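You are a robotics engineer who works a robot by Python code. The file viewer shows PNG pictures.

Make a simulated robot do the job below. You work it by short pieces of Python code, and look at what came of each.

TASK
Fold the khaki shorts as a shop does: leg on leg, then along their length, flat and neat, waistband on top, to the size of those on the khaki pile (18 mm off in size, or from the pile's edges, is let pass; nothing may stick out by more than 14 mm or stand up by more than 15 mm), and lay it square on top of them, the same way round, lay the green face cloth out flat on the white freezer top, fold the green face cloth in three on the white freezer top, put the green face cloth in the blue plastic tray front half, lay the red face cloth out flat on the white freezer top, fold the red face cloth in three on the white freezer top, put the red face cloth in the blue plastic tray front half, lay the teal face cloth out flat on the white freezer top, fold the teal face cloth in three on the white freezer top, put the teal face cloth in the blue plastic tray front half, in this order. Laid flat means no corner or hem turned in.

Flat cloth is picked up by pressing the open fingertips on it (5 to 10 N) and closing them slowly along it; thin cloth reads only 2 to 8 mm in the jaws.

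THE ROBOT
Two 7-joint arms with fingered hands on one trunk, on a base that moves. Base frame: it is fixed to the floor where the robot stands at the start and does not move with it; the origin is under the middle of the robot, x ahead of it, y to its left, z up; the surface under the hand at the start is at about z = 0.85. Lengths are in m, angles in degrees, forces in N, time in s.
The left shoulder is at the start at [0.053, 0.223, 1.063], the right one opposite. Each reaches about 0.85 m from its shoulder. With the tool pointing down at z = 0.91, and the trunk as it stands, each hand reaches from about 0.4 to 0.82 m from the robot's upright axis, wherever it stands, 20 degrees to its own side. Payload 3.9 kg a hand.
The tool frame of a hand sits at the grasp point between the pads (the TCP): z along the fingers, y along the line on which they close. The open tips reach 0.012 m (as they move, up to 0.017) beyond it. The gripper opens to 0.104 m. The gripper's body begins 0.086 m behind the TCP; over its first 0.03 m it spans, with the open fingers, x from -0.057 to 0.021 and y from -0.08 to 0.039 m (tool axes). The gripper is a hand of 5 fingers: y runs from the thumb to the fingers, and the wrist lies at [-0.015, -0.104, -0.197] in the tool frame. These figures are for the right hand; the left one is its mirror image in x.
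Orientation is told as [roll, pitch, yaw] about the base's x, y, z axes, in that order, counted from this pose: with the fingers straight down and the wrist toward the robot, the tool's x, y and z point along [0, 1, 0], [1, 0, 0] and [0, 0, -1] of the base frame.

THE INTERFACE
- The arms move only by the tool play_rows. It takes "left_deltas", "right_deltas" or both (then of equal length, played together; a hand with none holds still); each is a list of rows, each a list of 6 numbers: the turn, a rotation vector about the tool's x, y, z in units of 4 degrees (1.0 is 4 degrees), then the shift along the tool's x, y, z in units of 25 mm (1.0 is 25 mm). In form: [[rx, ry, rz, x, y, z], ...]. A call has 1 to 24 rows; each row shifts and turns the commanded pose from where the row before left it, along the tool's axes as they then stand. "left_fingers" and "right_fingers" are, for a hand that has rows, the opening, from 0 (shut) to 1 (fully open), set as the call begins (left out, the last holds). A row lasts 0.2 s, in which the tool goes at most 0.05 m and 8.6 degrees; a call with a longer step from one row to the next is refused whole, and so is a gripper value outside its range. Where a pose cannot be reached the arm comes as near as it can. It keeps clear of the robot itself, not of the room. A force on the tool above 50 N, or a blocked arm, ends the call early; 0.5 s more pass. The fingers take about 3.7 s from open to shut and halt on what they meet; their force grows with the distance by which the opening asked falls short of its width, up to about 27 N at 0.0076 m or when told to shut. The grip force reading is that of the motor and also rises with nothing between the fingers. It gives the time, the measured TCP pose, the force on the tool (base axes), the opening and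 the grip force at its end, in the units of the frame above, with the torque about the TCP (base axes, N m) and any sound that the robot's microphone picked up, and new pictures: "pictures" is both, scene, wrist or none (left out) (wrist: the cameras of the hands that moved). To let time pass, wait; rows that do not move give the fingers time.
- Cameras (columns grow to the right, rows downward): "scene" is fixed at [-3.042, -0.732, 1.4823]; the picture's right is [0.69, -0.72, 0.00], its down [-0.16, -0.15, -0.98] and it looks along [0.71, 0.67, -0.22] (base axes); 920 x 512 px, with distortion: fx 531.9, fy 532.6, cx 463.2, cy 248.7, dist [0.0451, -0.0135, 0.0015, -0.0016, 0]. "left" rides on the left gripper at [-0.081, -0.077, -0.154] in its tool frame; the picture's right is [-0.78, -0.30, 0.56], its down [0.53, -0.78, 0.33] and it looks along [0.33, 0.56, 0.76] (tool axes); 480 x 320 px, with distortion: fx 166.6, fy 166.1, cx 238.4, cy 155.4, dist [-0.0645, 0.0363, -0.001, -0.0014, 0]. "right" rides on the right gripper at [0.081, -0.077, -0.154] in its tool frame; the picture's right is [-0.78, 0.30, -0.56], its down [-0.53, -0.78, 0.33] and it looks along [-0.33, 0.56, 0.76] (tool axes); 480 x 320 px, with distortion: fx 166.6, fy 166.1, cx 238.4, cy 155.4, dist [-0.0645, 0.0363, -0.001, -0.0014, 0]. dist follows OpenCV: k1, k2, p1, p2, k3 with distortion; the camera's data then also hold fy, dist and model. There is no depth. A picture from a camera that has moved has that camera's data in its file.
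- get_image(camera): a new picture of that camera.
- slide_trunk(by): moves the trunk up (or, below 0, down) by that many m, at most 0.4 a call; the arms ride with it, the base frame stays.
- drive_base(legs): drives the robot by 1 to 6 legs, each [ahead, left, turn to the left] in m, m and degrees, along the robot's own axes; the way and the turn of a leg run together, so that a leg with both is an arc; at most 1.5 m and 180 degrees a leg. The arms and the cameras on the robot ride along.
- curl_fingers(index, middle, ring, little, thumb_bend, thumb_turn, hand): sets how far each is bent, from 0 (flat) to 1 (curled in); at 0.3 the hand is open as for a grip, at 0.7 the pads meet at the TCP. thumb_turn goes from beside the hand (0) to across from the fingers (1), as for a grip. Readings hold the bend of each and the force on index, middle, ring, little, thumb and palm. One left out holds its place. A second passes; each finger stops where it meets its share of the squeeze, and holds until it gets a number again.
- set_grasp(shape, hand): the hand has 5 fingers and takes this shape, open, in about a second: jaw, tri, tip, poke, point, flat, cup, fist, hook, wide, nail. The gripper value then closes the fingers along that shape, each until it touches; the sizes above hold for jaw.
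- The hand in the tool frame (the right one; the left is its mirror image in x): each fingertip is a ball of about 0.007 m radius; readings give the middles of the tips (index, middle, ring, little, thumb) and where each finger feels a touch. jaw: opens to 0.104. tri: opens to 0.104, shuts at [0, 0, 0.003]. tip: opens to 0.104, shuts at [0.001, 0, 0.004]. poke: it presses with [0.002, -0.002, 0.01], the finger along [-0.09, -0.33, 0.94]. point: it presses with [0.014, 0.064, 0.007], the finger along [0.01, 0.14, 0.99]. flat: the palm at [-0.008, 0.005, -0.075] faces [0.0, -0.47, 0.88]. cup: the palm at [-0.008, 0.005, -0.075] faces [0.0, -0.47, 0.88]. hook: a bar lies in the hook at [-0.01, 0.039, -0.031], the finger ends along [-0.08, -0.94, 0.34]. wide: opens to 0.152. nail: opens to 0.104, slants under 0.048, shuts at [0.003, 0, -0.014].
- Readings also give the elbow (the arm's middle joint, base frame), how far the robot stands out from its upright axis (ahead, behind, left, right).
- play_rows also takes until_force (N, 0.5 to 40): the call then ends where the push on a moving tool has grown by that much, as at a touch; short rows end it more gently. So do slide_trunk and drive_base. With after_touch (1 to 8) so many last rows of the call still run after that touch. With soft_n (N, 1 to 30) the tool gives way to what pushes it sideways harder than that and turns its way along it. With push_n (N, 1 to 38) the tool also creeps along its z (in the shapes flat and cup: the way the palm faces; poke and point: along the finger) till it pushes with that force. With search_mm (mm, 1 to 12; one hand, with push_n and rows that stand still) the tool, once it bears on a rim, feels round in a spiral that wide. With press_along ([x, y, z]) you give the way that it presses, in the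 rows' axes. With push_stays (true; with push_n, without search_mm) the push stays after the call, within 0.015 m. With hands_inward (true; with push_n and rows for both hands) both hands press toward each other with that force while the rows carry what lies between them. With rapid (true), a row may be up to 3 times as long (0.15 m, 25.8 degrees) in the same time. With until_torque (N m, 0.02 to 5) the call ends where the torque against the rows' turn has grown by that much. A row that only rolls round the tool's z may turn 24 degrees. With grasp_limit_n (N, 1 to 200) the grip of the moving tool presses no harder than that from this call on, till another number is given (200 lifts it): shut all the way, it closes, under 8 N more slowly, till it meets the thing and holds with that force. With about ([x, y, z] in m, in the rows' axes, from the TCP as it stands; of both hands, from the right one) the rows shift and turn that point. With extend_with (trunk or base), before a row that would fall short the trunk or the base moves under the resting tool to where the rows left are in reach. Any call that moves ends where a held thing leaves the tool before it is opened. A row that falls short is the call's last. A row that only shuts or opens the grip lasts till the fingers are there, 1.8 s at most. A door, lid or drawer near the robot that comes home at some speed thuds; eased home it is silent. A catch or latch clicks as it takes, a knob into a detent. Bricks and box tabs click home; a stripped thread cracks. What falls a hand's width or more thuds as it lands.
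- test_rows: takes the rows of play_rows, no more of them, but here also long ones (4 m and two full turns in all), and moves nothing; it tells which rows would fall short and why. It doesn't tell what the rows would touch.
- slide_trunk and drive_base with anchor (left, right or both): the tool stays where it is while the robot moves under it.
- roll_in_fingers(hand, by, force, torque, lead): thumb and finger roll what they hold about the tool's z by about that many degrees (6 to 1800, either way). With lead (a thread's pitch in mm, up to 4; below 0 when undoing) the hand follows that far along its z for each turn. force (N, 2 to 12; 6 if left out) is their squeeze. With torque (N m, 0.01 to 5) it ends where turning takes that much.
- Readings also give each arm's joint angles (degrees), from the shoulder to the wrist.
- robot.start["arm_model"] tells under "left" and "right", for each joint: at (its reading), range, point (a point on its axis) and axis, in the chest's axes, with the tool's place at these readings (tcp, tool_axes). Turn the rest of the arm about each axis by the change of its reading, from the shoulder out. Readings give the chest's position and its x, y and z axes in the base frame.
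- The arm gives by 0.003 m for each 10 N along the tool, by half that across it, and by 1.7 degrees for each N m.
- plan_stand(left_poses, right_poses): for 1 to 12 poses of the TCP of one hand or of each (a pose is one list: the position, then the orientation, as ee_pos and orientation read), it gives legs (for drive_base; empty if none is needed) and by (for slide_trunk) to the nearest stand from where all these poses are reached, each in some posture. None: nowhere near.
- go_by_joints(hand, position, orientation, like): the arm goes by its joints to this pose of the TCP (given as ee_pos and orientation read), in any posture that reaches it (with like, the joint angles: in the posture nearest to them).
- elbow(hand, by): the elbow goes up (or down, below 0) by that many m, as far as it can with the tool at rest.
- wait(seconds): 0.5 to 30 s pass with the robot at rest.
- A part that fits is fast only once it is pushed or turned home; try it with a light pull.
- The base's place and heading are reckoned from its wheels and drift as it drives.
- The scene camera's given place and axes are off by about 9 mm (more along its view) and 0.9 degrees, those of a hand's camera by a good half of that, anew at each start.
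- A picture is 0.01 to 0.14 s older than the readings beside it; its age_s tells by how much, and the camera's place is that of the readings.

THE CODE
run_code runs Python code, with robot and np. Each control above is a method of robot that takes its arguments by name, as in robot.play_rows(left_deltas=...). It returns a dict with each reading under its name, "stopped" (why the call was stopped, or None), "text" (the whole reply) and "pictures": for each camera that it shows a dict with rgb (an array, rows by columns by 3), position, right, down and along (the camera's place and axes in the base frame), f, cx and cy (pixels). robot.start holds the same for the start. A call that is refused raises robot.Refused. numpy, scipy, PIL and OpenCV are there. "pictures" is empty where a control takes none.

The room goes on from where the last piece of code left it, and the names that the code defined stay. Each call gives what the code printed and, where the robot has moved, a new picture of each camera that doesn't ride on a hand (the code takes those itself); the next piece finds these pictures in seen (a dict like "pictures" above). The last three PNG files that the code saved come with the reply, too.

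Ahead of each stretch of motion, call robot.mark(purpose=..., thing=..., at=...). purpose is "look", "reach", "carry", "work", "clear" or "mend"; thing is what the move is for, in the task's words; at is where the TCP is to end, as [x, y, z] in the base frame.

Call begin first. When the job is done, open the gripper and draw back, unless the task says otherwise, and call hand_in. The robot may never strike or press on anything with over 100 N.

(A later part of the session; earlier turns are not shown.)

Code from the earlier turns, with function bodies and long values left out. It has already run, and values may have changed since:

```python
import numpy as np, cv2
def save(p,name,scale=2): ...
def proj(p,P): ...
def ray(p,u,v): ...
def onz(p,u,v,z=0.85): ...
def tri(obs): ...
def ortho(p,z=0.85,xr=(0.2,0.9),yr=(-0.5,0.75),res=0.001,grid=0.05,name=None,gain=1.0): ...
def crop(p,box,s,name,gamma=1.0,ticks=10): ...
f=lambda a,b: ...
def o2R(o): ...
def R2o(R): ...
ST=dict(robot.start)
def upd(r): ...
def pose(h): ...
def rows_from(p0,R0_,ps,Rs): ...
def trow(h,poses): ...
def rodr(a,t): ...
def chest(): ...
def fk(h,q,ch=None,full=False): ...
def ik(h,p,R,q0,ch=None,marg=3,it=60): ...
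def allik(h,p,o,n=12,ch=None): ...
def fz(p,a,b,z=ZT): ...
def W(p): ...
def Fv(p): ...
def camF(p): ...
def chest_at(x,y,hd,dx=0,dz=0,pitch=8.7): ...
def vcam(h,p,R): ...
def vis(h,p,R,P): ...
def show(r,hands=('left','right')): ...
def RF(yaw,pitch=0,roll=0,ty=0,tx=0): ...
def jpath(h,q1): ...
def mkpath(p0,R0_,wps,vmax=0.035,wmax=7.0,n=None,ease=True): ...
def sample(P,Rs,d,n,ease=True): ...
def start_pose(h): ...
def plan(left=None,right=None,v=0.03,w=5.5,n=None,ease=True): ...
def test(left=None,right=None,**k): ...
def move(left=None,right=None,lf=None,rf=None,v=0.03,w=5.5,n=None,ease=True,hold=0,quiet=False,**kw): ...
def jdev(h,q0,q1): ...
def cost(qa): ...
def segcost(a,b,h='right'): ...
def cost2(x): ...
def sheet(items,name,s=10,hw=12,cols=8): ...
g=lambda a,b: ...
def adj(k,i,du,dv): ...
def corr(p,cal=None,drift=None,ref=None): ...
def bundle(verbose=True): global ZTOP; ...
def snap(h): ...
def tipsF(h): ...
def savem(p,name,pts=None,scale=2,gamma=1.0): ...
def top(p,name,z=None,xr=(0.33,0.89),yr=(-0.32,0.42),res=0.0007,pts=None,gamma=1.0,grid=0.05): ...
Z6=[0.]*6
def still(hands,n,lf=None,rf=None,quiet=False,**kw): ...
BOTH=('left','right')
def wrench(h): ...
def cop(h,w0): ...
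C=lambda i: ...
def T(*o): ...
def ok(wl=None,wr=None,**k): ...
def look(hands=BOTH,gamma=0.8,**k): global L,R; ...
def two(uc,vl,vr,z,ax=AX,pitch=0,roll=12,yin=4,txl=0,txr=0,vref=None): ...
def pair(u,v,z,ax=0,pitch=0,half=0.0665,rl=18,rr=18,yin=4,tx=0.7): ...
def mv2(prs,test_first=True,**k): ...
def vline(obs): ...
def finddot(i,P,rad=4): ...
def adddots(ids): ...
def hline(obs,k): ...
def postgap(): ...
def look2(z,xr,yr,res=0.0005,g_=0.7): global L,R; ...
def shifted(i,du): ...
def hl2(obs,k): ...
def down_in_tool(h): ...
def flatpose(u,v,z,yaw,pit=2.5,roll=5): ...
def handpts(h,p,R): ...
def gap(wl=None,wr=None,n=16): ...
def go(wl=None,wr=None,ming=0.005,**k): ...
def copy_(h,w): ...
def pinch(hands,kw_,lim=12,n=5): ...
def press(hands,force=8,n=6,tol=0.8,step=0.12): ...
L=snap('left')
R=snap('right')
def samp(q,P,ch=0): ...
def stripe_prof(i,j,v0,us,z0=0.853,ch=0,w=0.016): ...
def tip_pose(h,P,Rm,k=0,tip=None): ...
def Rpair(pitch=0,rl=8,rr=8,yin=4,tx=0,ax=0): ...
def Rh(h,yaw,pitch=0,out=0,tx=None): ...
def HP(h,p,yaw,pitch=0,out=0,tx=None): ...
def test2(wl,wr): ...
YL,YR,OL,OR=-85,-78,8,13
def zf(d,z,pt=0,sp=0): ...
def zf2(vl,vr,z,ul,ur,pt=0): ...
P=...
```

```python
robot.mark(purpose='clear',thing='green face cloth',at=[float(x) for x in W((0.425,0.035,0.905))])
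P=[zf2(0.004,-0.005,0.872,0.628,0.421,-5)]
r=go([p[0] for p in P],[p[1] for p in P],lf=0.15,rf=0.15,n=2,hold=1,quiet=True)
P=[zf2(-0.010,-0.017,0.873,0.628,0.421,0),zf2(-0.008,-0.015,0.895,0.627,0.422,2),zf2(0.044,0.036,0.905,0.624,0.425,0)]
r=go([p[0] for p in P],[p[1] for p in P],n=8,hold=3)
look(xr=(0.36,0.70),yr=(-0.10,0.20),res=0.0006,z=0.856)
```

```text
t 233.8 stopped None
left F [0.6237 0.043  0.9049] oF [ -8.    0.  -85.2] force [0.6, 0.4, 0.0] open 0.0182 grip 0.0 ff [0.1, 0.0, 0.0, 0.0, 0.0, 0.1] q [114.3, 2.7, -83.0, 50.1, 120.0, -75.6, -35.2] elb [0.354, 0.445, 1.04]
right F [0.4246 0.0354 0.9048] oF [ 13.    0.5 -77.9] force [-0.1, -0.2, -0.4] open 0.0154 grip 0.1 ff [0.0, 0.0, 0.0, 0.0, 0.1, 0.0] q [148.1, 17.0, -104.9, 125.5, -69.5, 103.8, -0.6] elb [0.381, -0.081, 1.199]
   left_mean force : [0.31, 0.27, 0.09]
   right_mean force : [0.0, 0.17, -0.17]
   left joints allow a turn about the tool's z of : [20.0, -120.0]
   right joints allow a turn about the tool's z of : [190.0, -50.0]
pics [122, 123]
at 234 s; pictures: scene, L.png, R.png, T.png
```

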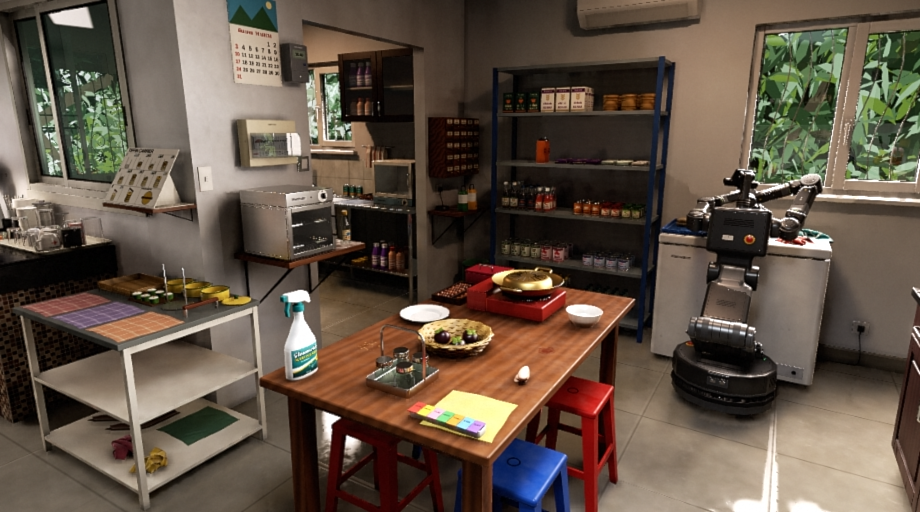

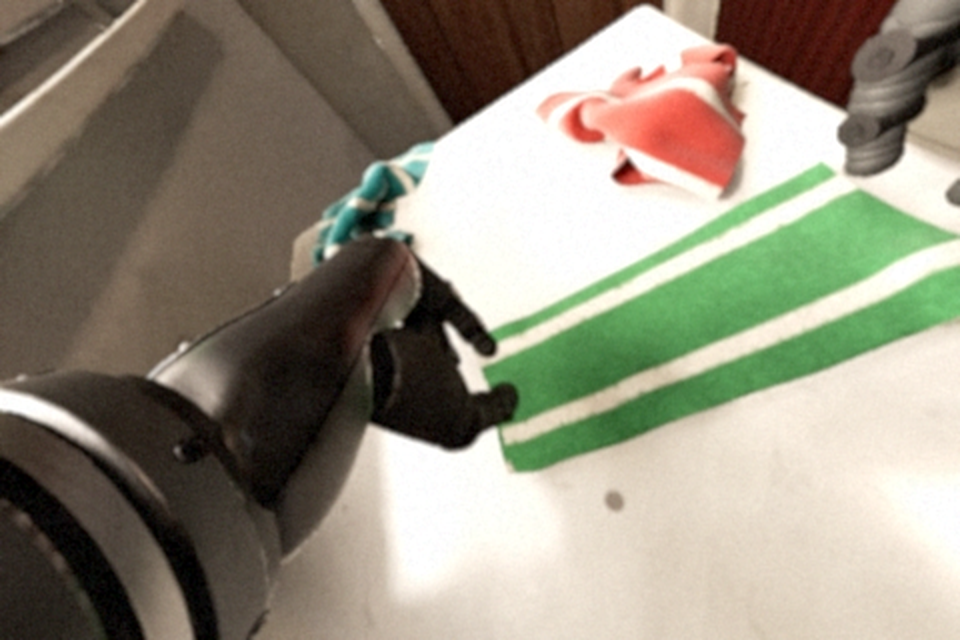

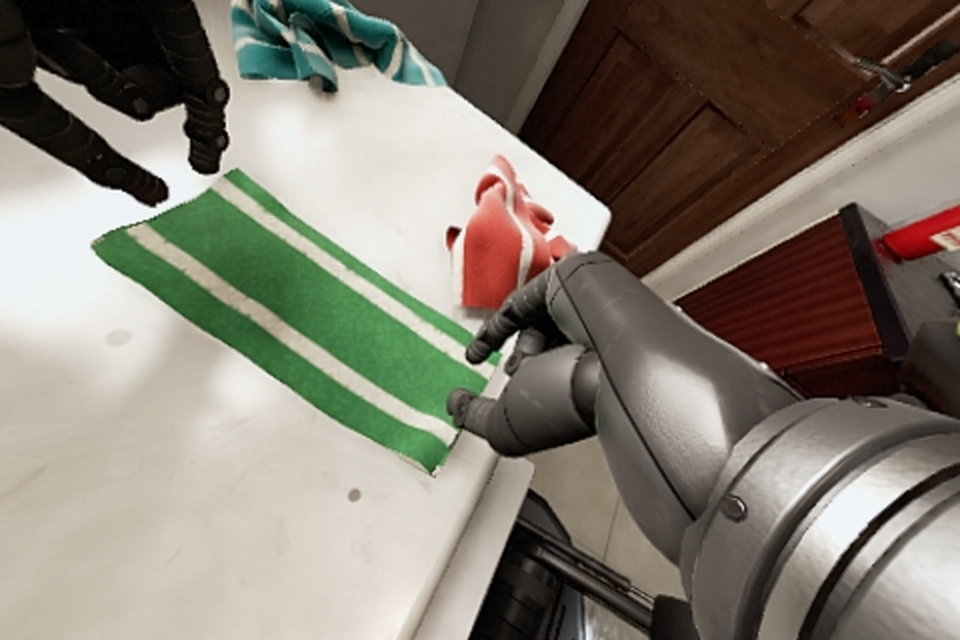

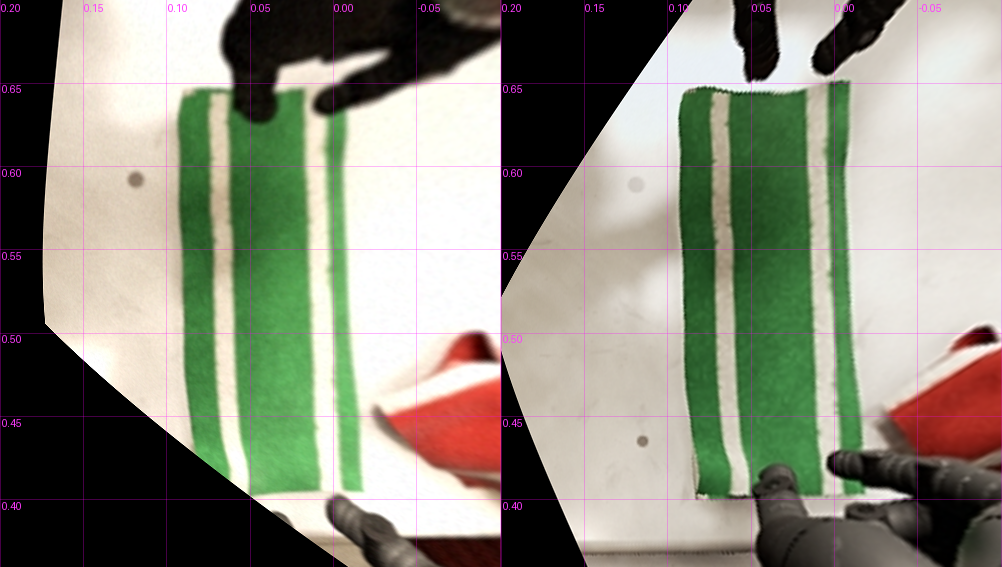

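```python
def strip_pose(c,ang,half,z,yl,yr_,ol=OL,orr=OR,pt=0):
    "ang: direction right hand -> left hand in F (deg); yl, yr_: yaws when ang=90"
    d=np.array([np.cos(np.radians(ang)),np.sin(np.radians(ang))])*half
    return HP('left',(*(np.array(c)+d),z),yl+ang-90,pt,ol),HP('right',(*(np.array(c)-d),z),yr_+ang-90,pt,orr)
G=[strip_pose((0.5245,0.0385),2.5,0.100,z,2.5,9.5) for z in(0.872,0.90)]
CAR=[strip_pose(c,a,0.101,z,2.5,9.5) for c,a,z in(((0.524,0.045),4,0.92),((0.52,0.14),28,0.955),((0.51,0.30),65,0.955),((0.505,0.43),87,0.935),((0.505,0.45),90,0.90),((0.505,0.45),90,0.874))]
test2([p[0] for p in G[:1]+CAR],[p[1] for p in G[:1]+CAR])
robot.mark(purpose='reach',thing='green face cloth',at=[float(x) for x in G[0][1][0]])
r=go([G[0][0]],[G[0][1]],lf=0.29,rf=0.29,n=4,quiet=True)
def press(hands,force=8,n=5,tol=0.9,step=0.08):
    kw_=dict(push_n=force)
    if len(hands)==1:kw_['press_along']=down_in_tool(hands[0])
    w={h:wrench(h) for h in hands}
    def rep():
        c={h:copy_(h,w[h]) for h in hands};half={h:500*np.linalg.norm(np.array(ST[h+'_fingertips'][0])-ST[h+'_fingertips'][4]) for h in hands}
        print({h:(np.round(c[h],1).tolist(),round(float(half[h]),1),round(float(Fv(pose(h)[0])[2]),4)) for h in hands});return c,half
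    for k in range(3):
        still(hands,n if k==0 else 3,quiet=True,**kw_)
        if all(copy_(h,w[h])[1]>0.55*force for h in hands):break
    c,half=rep()
    if any(abs(c[h][0])>=tol*half[h] for h in hands):
        upd(robot.play_rows(**{h+'_deltas':[[float(-step*np.sign(c[h][0])) if abs(c[h][0])>=tol*half[h] else 0.,0,0,0,0,0],Z6] for h in hands},**kw_));rep()
    return kw_
kwB=press(BOTH,8)
for h in BOTH:print(np.round(tipsF(h)[[0,4]],4))
```

```text
gap 0.039 ok True
{'left': ([-15.6, 10.4], 22.2, 0.8633), 'right': ([-17.1, 9.2], 22.5, 0.8627)}
[[0.6237 0.0221 0.8592]
 [0.621  0.0664 0.8599]]
[[0.4321 0.0135 0.8598]
 [0.4224 0.0575 0.8598]]
at 237 s; pictures: scene
```

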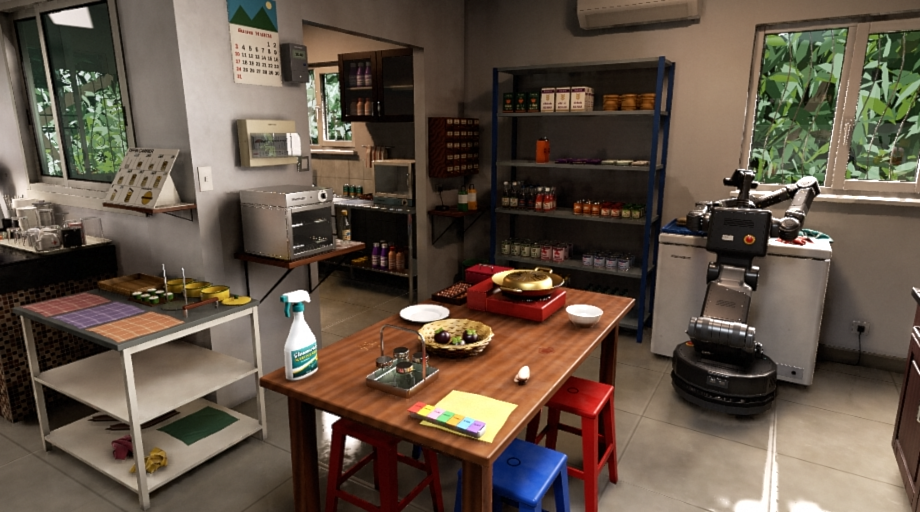

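```python
r=upd(robot.play_rows(left_deltas=[[0.04,0,0,0,0,0]]+[Z6]*4,right_deltas=[[0.04,0,0,0,0,0]]+[Z6]*4,left_fingers=0,right_fingers=0,grasp_limit_n=12,**kwB));show(r)
def apart():
    print({h:round(float(np.linalg.norm(np.array(ST[h+'_fingertips'][0])-ST[h+'_fingertips'][4])),4) for h in BOTH})
apart()
look(xr=(0.36,0.70),yr=(-0.10,0.20),res=0.0006,z=0.856)
```

```text
t 238.1 stopped None
left F [0.623  0.0432 0.8637] oF [ -8.    0.  -84.7] force [0.4, 0.6, 5.9] open 0.0 grip 11.7 ff [0.0, 0.1, 0.1, 0.0, 0.0, 0.0] q [110.1, 4.1, -83.6, 53.6, 117.2, -71.9, -34.7] elb [0.356, 0.454, 1.014]
right F [0.4276 0.0349 0.8604] oF [ 13.2   0.4 -77.9] force [-0.9, -1.0, 9.5] open 0.0134 grip 12.0 ff [0.0, 0.0, 0.0, 0.0, 0.0, 0.1] q [143.9, 14.9, -109.5, 127.6, -74.7, 99.7, 3.8] elb [0.397, -0.065, 1.18]
   left_mean force : [0.37, 0.2, 7.85]
   right_mean force : [-0.14, -0.08, 6.11]
   left joints allow a turn about the tool's z of : [20.0, -120.0]
   right joints allow a turn about the tool's z of : [200.0, -40.0]
{'left': 0.0161, 'right': 0.0137}
pics [124, 125]
at 238 s; pictures: scene, L.png, R.png, T.png
```

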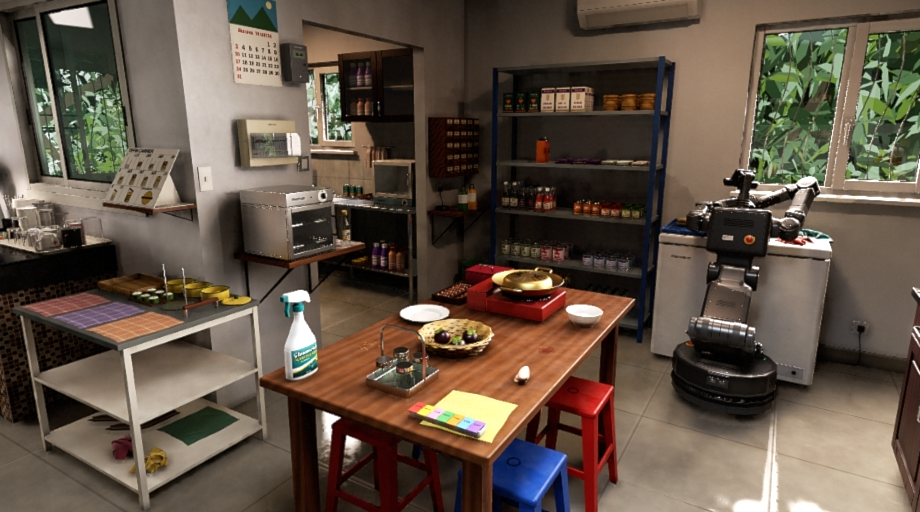

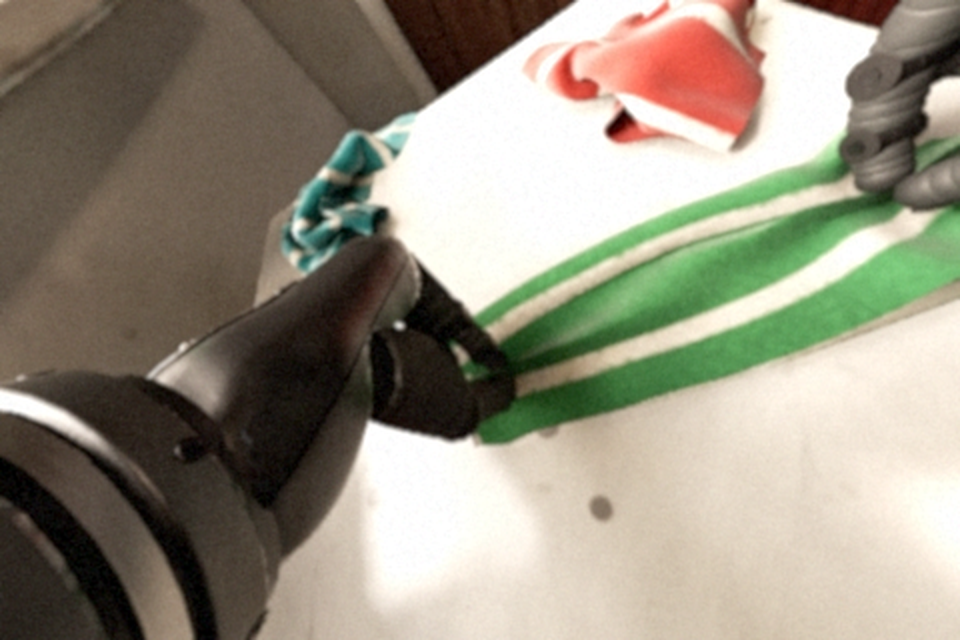

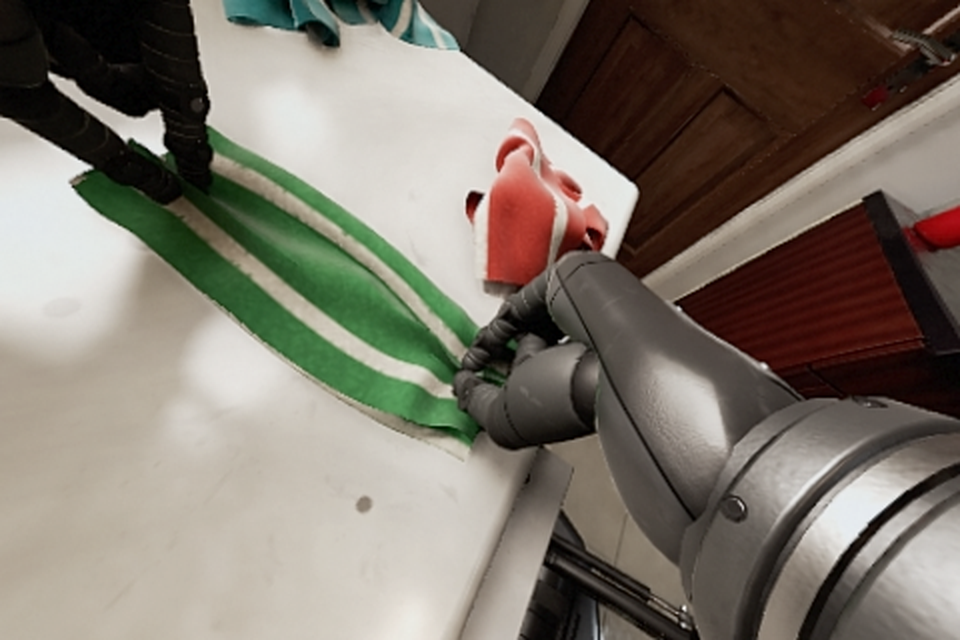

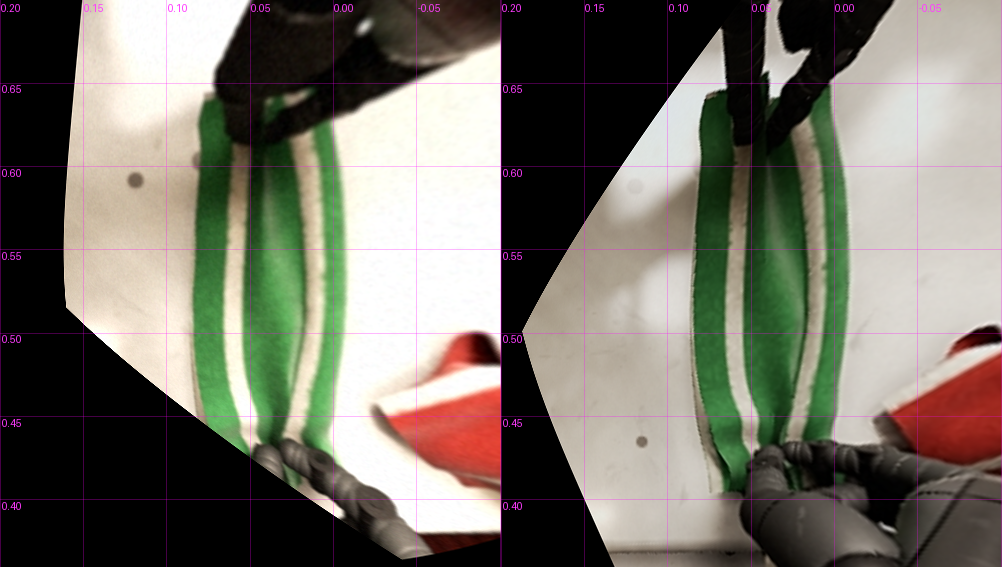

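```python
robot.mark(purpose='carry',thing='green face cloth',at=[float(x) for x in CAR[-1][1][0]])
P=[strip_pose((0.525,0.040),2.5,0.0985,0.885,2.5,9.5),strip_pose((0.524,0.05),5,0.100,0.925,2.5,9.5)]
r=go([p[0] for p in P],[p[1] for p in P],n=6);apart()
look(xr=(0.36,0.70),yr=(-0.10,0.20),res=0.0006,z=0.856)
```

```text
t 240.6 stopped None
left F [0.6236 0.0585 0.9218] oF [ -7.9   0.3 -82.7] force [0.4, 0.2, -0.3] open 0.0 grip 12.0 ff [0.0, 0.1, 0.1, 0.0, 0.1, 0.1] q [115.0, 5.4, -80.5, 53.2, 117.5, -76.8, -31.1] elb [0.35, 0.46, 1.043]
right F [0.4246 0.0415 0.921 ] oF [ 12.9   0.6 -75.3] force [0.1, 0.1, -0.2] open 0.0118 grip 11.6 ff [0.0, 0.0, 0.1, 0.0, 0.0, 0.0] q [149.4, 17.4, -102.7, 124.4, -68.8, 105.1, -4.2] elb [0.377, -0.084, 1.203]
   left joints allow a turn about the tool's z of : [20.0, -120.0]
   right joints allow a turn about the tool's z of : [200.0, -50.0]
{'left': 0.0139, 'right': 0.0142}
pics [126, 127]
at 241 s; pictures: scene, L.png, R.png, T.png
```

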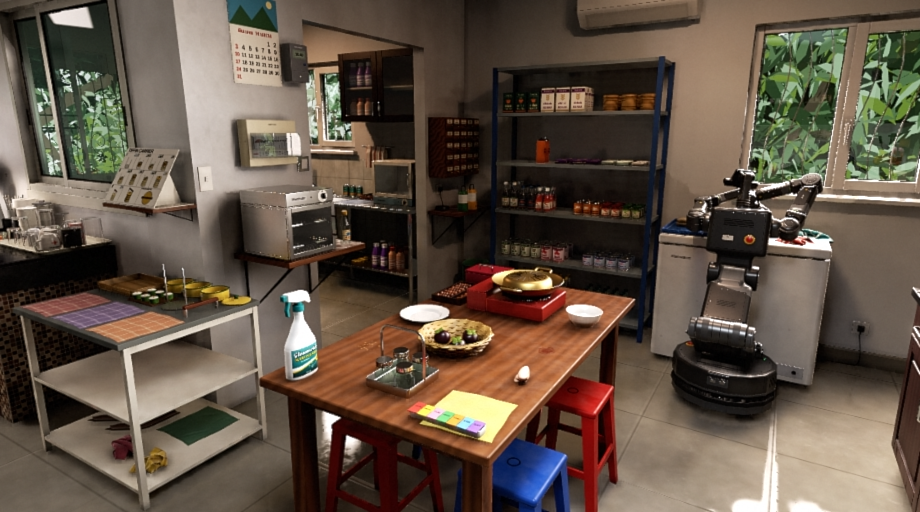

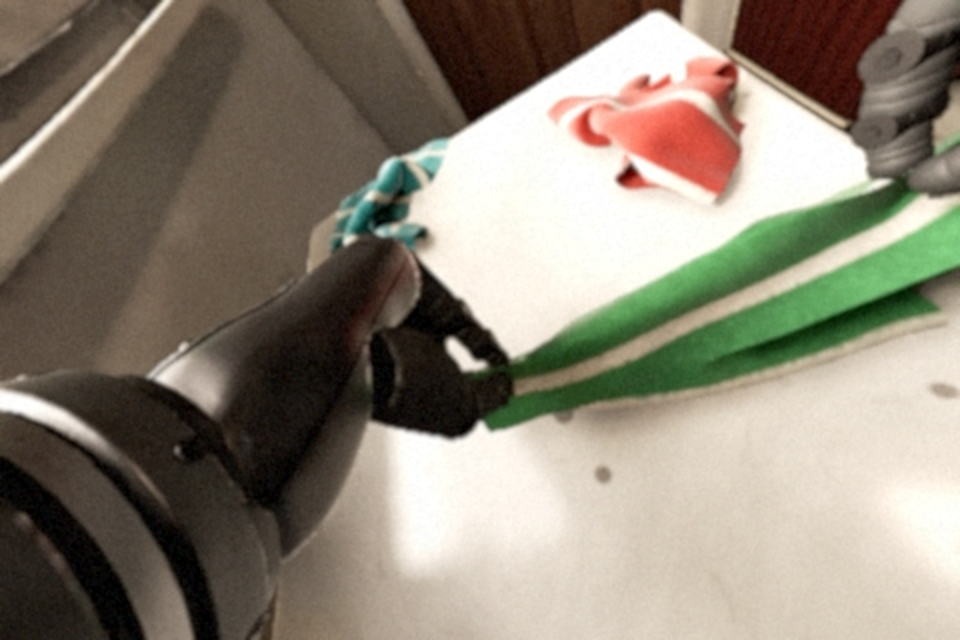

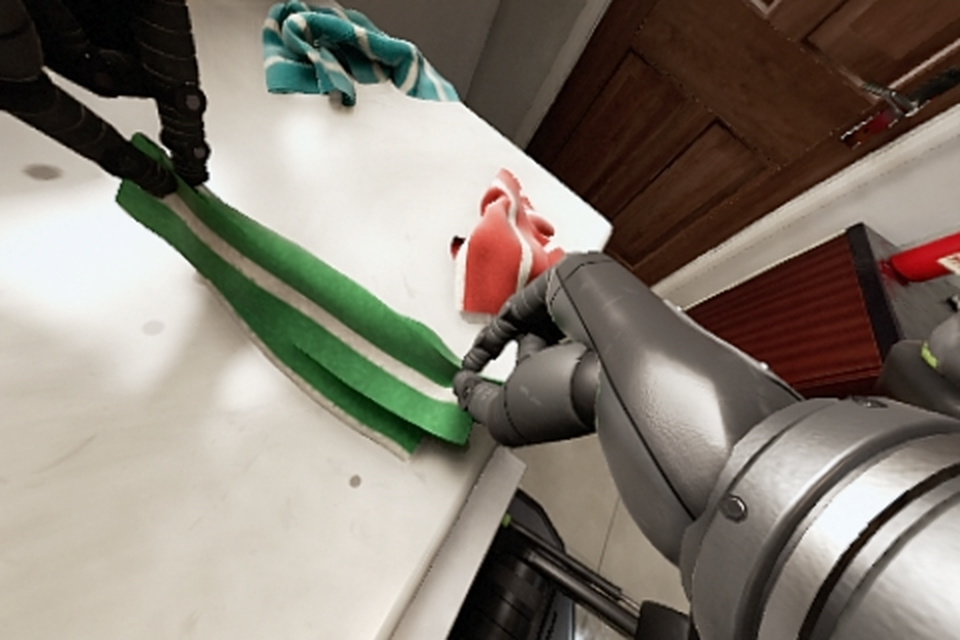

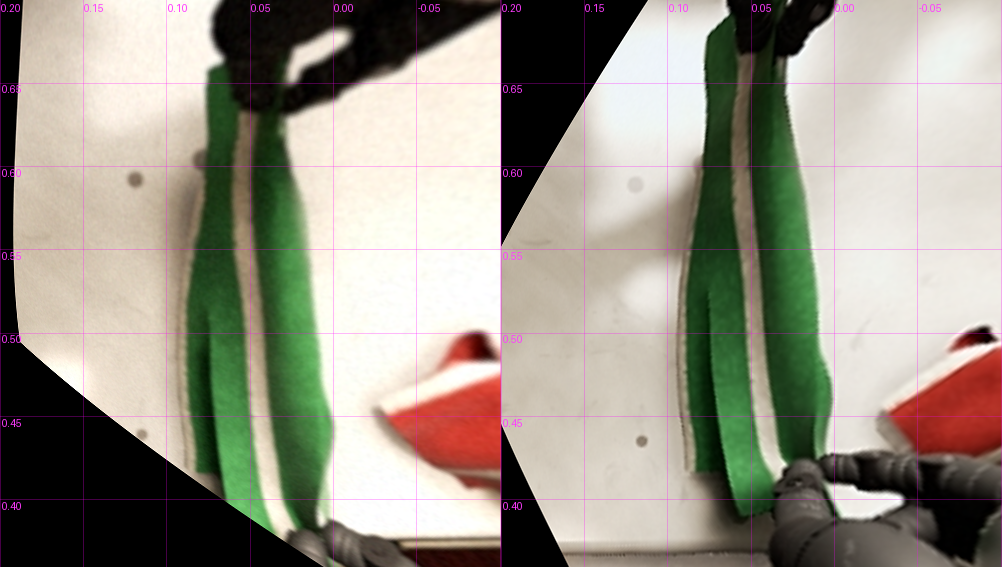

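```python
robot.mark(purpose='mend',thing='green face cloth',at=[float(x) for x in W((0.425,0.038,0.868))])
wl=[HP('left',(0.624,0.050,0.89),-84,0,OL),HP('left',(0.622,0.046,0.869),YL,0,OL)]
wr=[HP('right',(0.424,0.040,0.89),-77,0,OR),HP('right',(0.425,0.037,0.868),YR,0,OR)]
r=go(wl,wr,n=6,quiet=True)
print(ST['right_fingertips'])
r=go(None,[HP('right',(0.425,0.038,0.873),YR-4,0,OR)],rf=0.46,n=3,hold=4)
print(np.round(tipsF('right')[[0,4]],4))
look(xr=(0.36,0.70),yr=(-0.10,0.20),res=0.0006,z=0.856)
```

```text
[[0.002, 0.0081, 0.0021], [-0.0084, -0.0029, -0.0573], [-0.0254, -0.0048, -0.0659], [-0.0367, -0.0054, -0.0704], [0.0018, -0.0061, 0.001]]
t 243.8 stopped None
right F [0.4253 0.0377 0.8734] oF [ 12.8   0.3 -81.8] force [-0.1, 0.2, -0.1] open 0.0477 grip 0.0 ff [0.0, 0.1, 0.1, 0.0, 0.1, 0.0] q [145.1, 14.1, -108.2, 125.2, -70.4, 101.6, 5.4] elb [0.392, -0.062, 1.186]
   left_mean force : [0.24, 0.01, 0.96]
   right_mean force : [0.11, 0.1, -0.14]
   right joints allow a turn about the tool's z of : [190.0, -50.0]
[[0.4309 0.007  0.8694]
 [0.4208 0.069  0.8707]]
pics [128, 129]
at 244 s; pictures: scene, L.png, R.png, T.png
```

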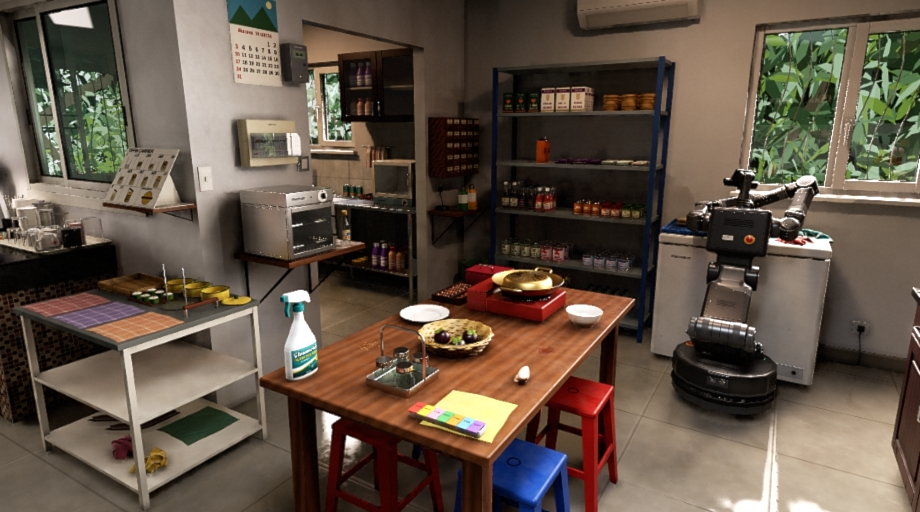

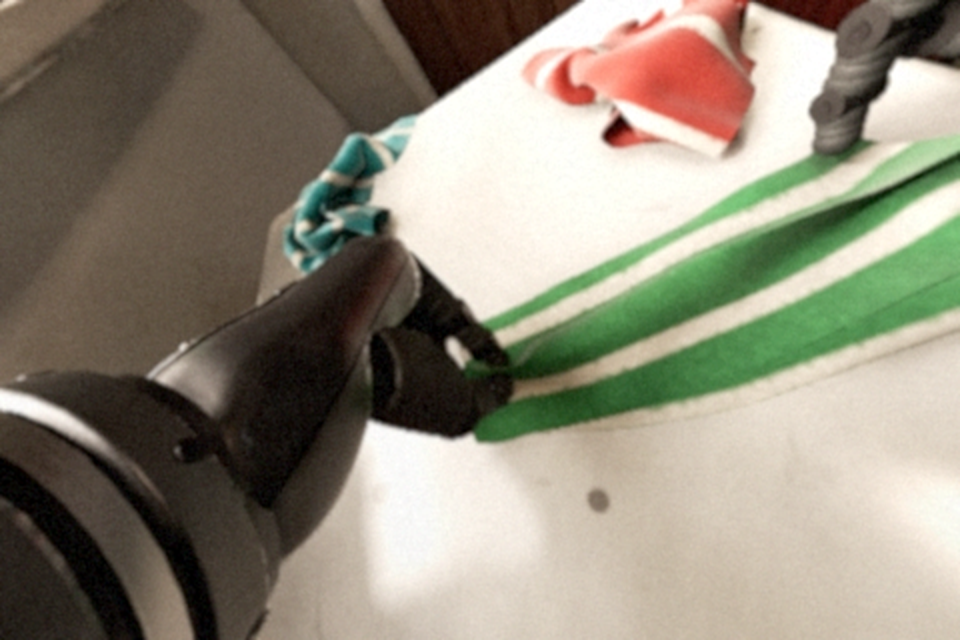

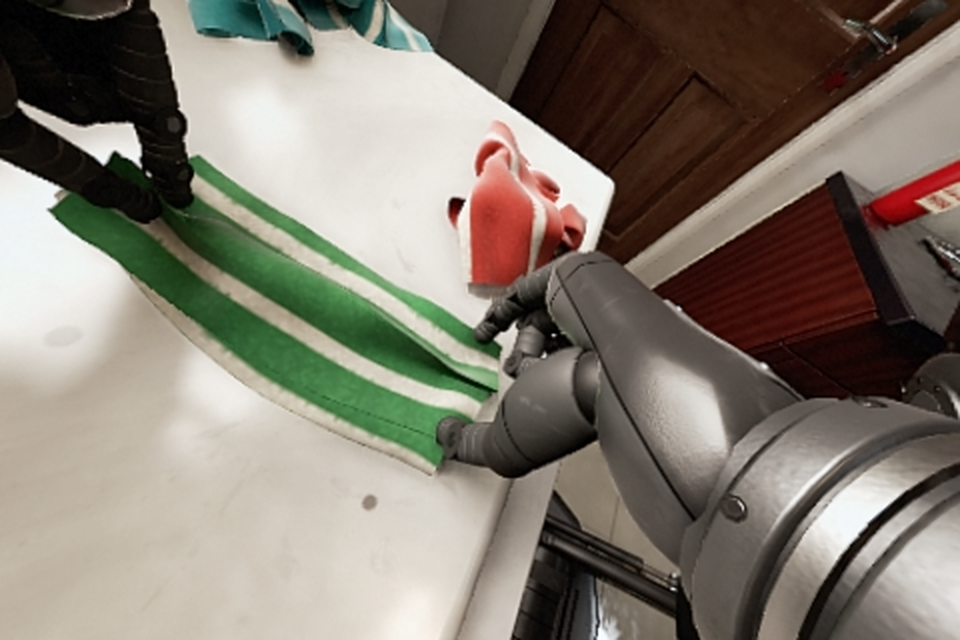

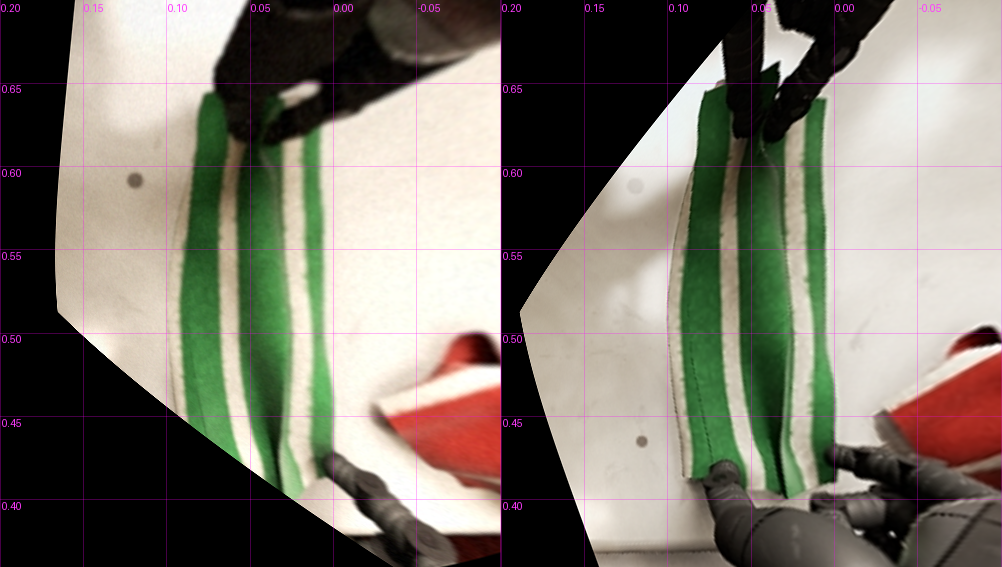

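```python
r=go(None,[HP('right',(0.430,0.048,0.873),YR-6,0,OR),HP('right',(0.431,0.048,0.867),YR-6,0,OR)],n=3,quiet=True)
kwR=press(['right'],9)
print(np.round(tipsF('right')[[0,4]],4))
look(xr=(0.36,0.56),yr=(-0.05,0.15),res=0.0004,z=0.856)
```

```text
{'right': ([29.7, 8.5], 30.9, 0.8624)}
{'right': ([27.9, 9.5], 31.5, 0.8624)}
[[0.4347 0.0171 0.8589]
 [0.4281 0.0798 0.8595]]
pics [130, 131]
at 247 s; pictures: scene, L.png, R.png, T.png
```

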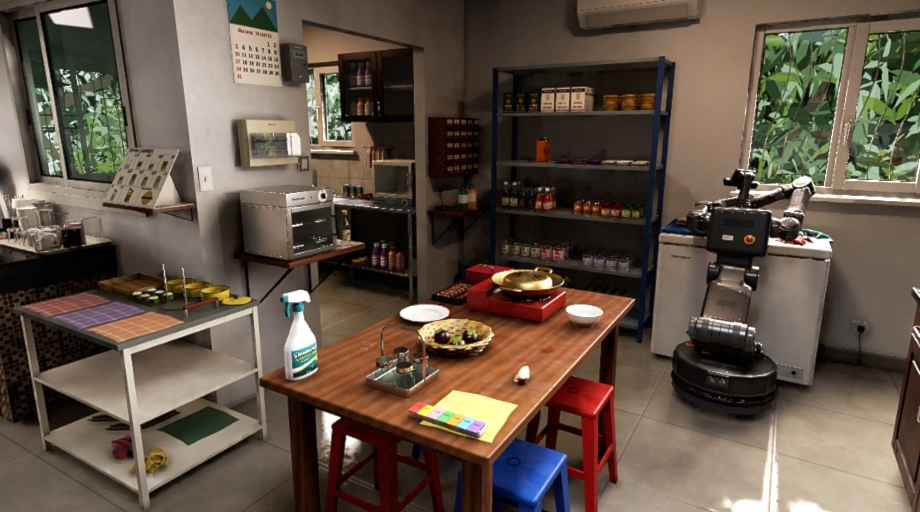

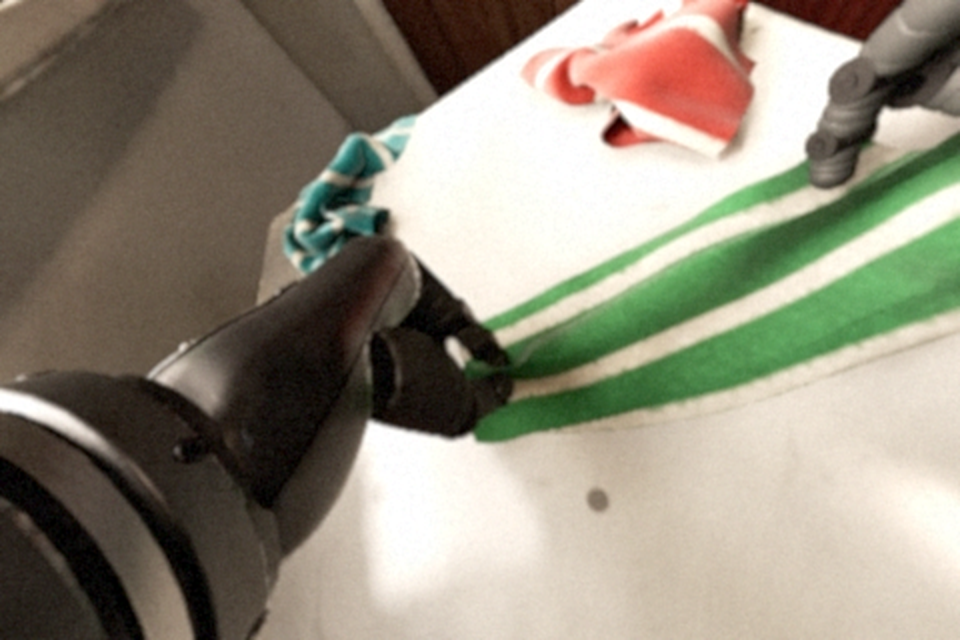

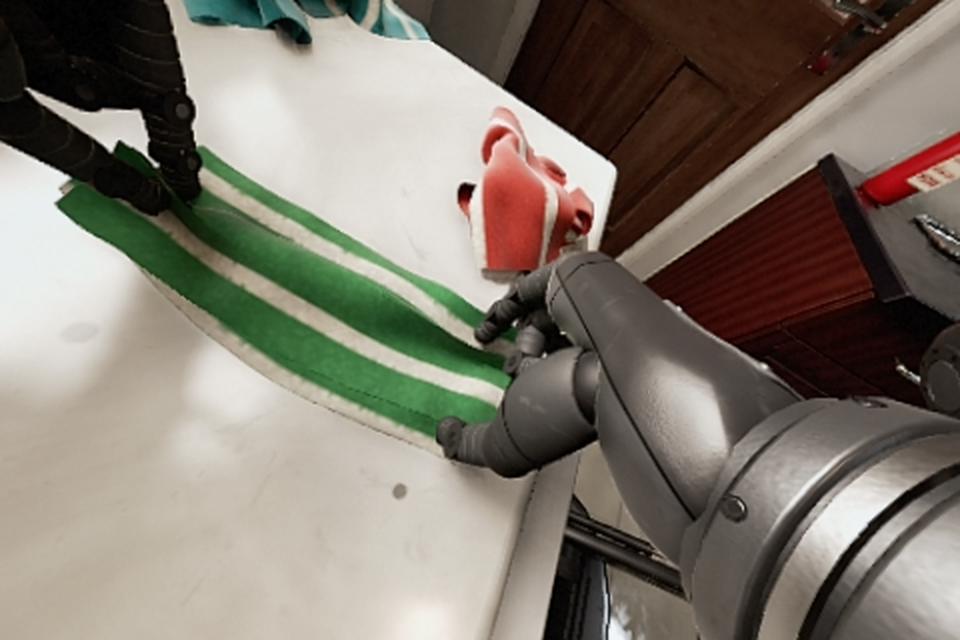

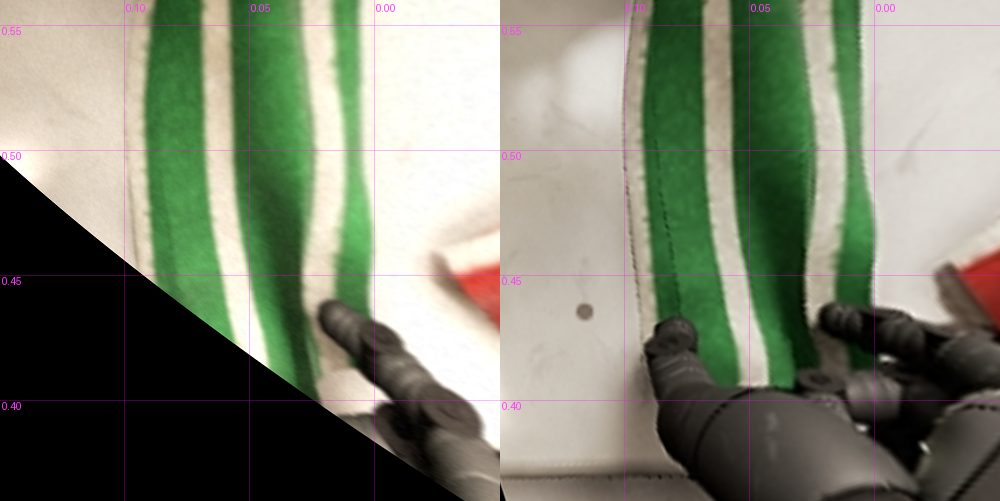

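```python
w0=wrench('right')
upd(robot.play_rows(right_deltas=[[-0.13,0,0,0,0,0],Z6,Z6],**kwR))
F1,T1=wrench('right');print(np.round(w0[0],1),np.round(w0[1],3),np.round(F1,1),np.round(T1,3),'dCOP',(T1[0]/F1[2]-w0[1][0]/w0[0][2])*1000)
print(np.round(tipsF('right')[[0,4]],4))
```

```text
[ 2.8 -0.4 -9.6] [-0.305 -0.04  -0.072] [ 3.2 -0.5 -6.8] [-0.251 -0.024 -0.091] dCOP 5.012823869571075
[[0.4346 0.0173 0.8594]
 [0.4279 0.08   0.8594]]
at 248 s; pictures: scene
```

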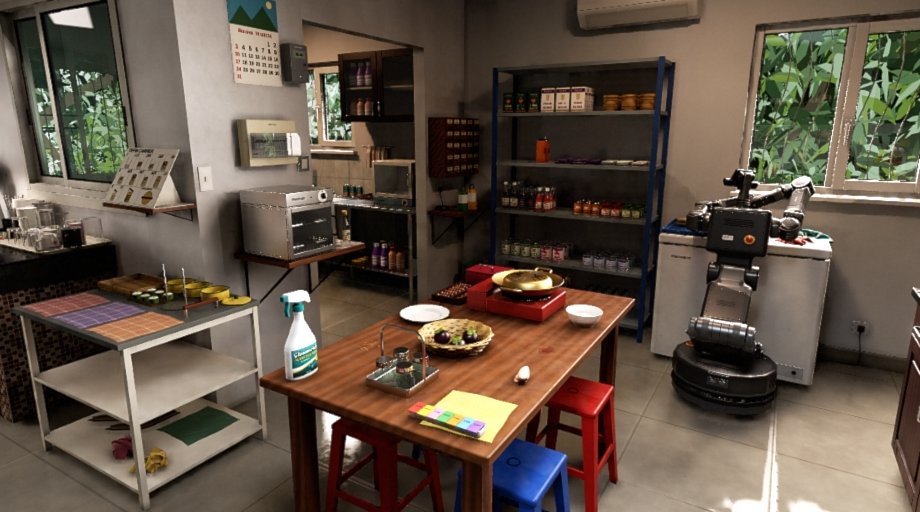

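```python
upd(robot.play_rows(right_deltas=[[-0.2,0,0,0,0,0],Z6,Z6],**kwR))
F1,T1=wrench('right');print(np.round(F1,1),np.round(T1,3),'COP',(T1[0]+0.04)/F1[2]*1000)
print(np.round(tipsF('right')[[0,4]],4))
```

```text
[ 4.3 -0.3 -9.3] [-0.23   0.004 -0.086] COP 20.292552668097304
[[0.4343 0.0175 0.859 ]
 [0.4276 0.0801 0.8591]]
at 249 s; pictures: scene
```

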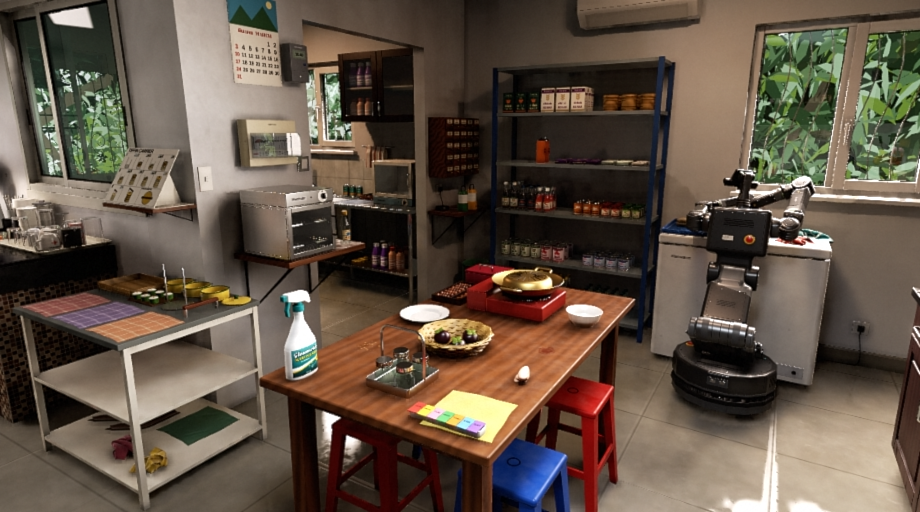

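```python
r=upd(robot.play_rows(right_deltas=[[-0.1,0,0,0,0,0]]+[Z6]*11,right_fingers=0,grasp_limit_n=7.8,**kwR));show(r,('right',));apart();print(ST['right_fingertips'])
look(xr=(0.36,0.56),yr=(-0.05,0.15),res=0.0004,z=0.856)
```

```text
t 251.8 stopped None
right F [0.4304 0.0485 0.8625] oF [ 13.3  -1.1 -84.5] force [-0.5, 0.3, 7.8] open 0.0 grip 8.0 ff [0.0, 0.0, 0.1, 0.0, 0.4, 0.0] q [143.1, 10.3, -109.4, 122.1, -70.4, 102.0, 8.4] elb [0.397, -0.039, 1.18]
   left_mean force : [0.36, 0.12, 0.71]
   right_mean force : [-0.08, -0.08, 8.85]
   right_touch : [None, None, None, None, [-0.0056, -0.0145, 0.0127]]
   right joints allow a turn about the tool's z of : [190.0, -60.0]
{'left': 0.0139, 'right': 0.0172}
[[0.0036, 0.0034, 0.0041], [-0.0094, -0.0042, -0.0547], [-0.0253, -0.0067, -0.0621], [-0.0365, -0.0083, -0.0679], [0.0012, -0.0136, 0.0036]]
pics [132, 133]
at 252 s; pictures: scene, L.png, R.png, T.png
```

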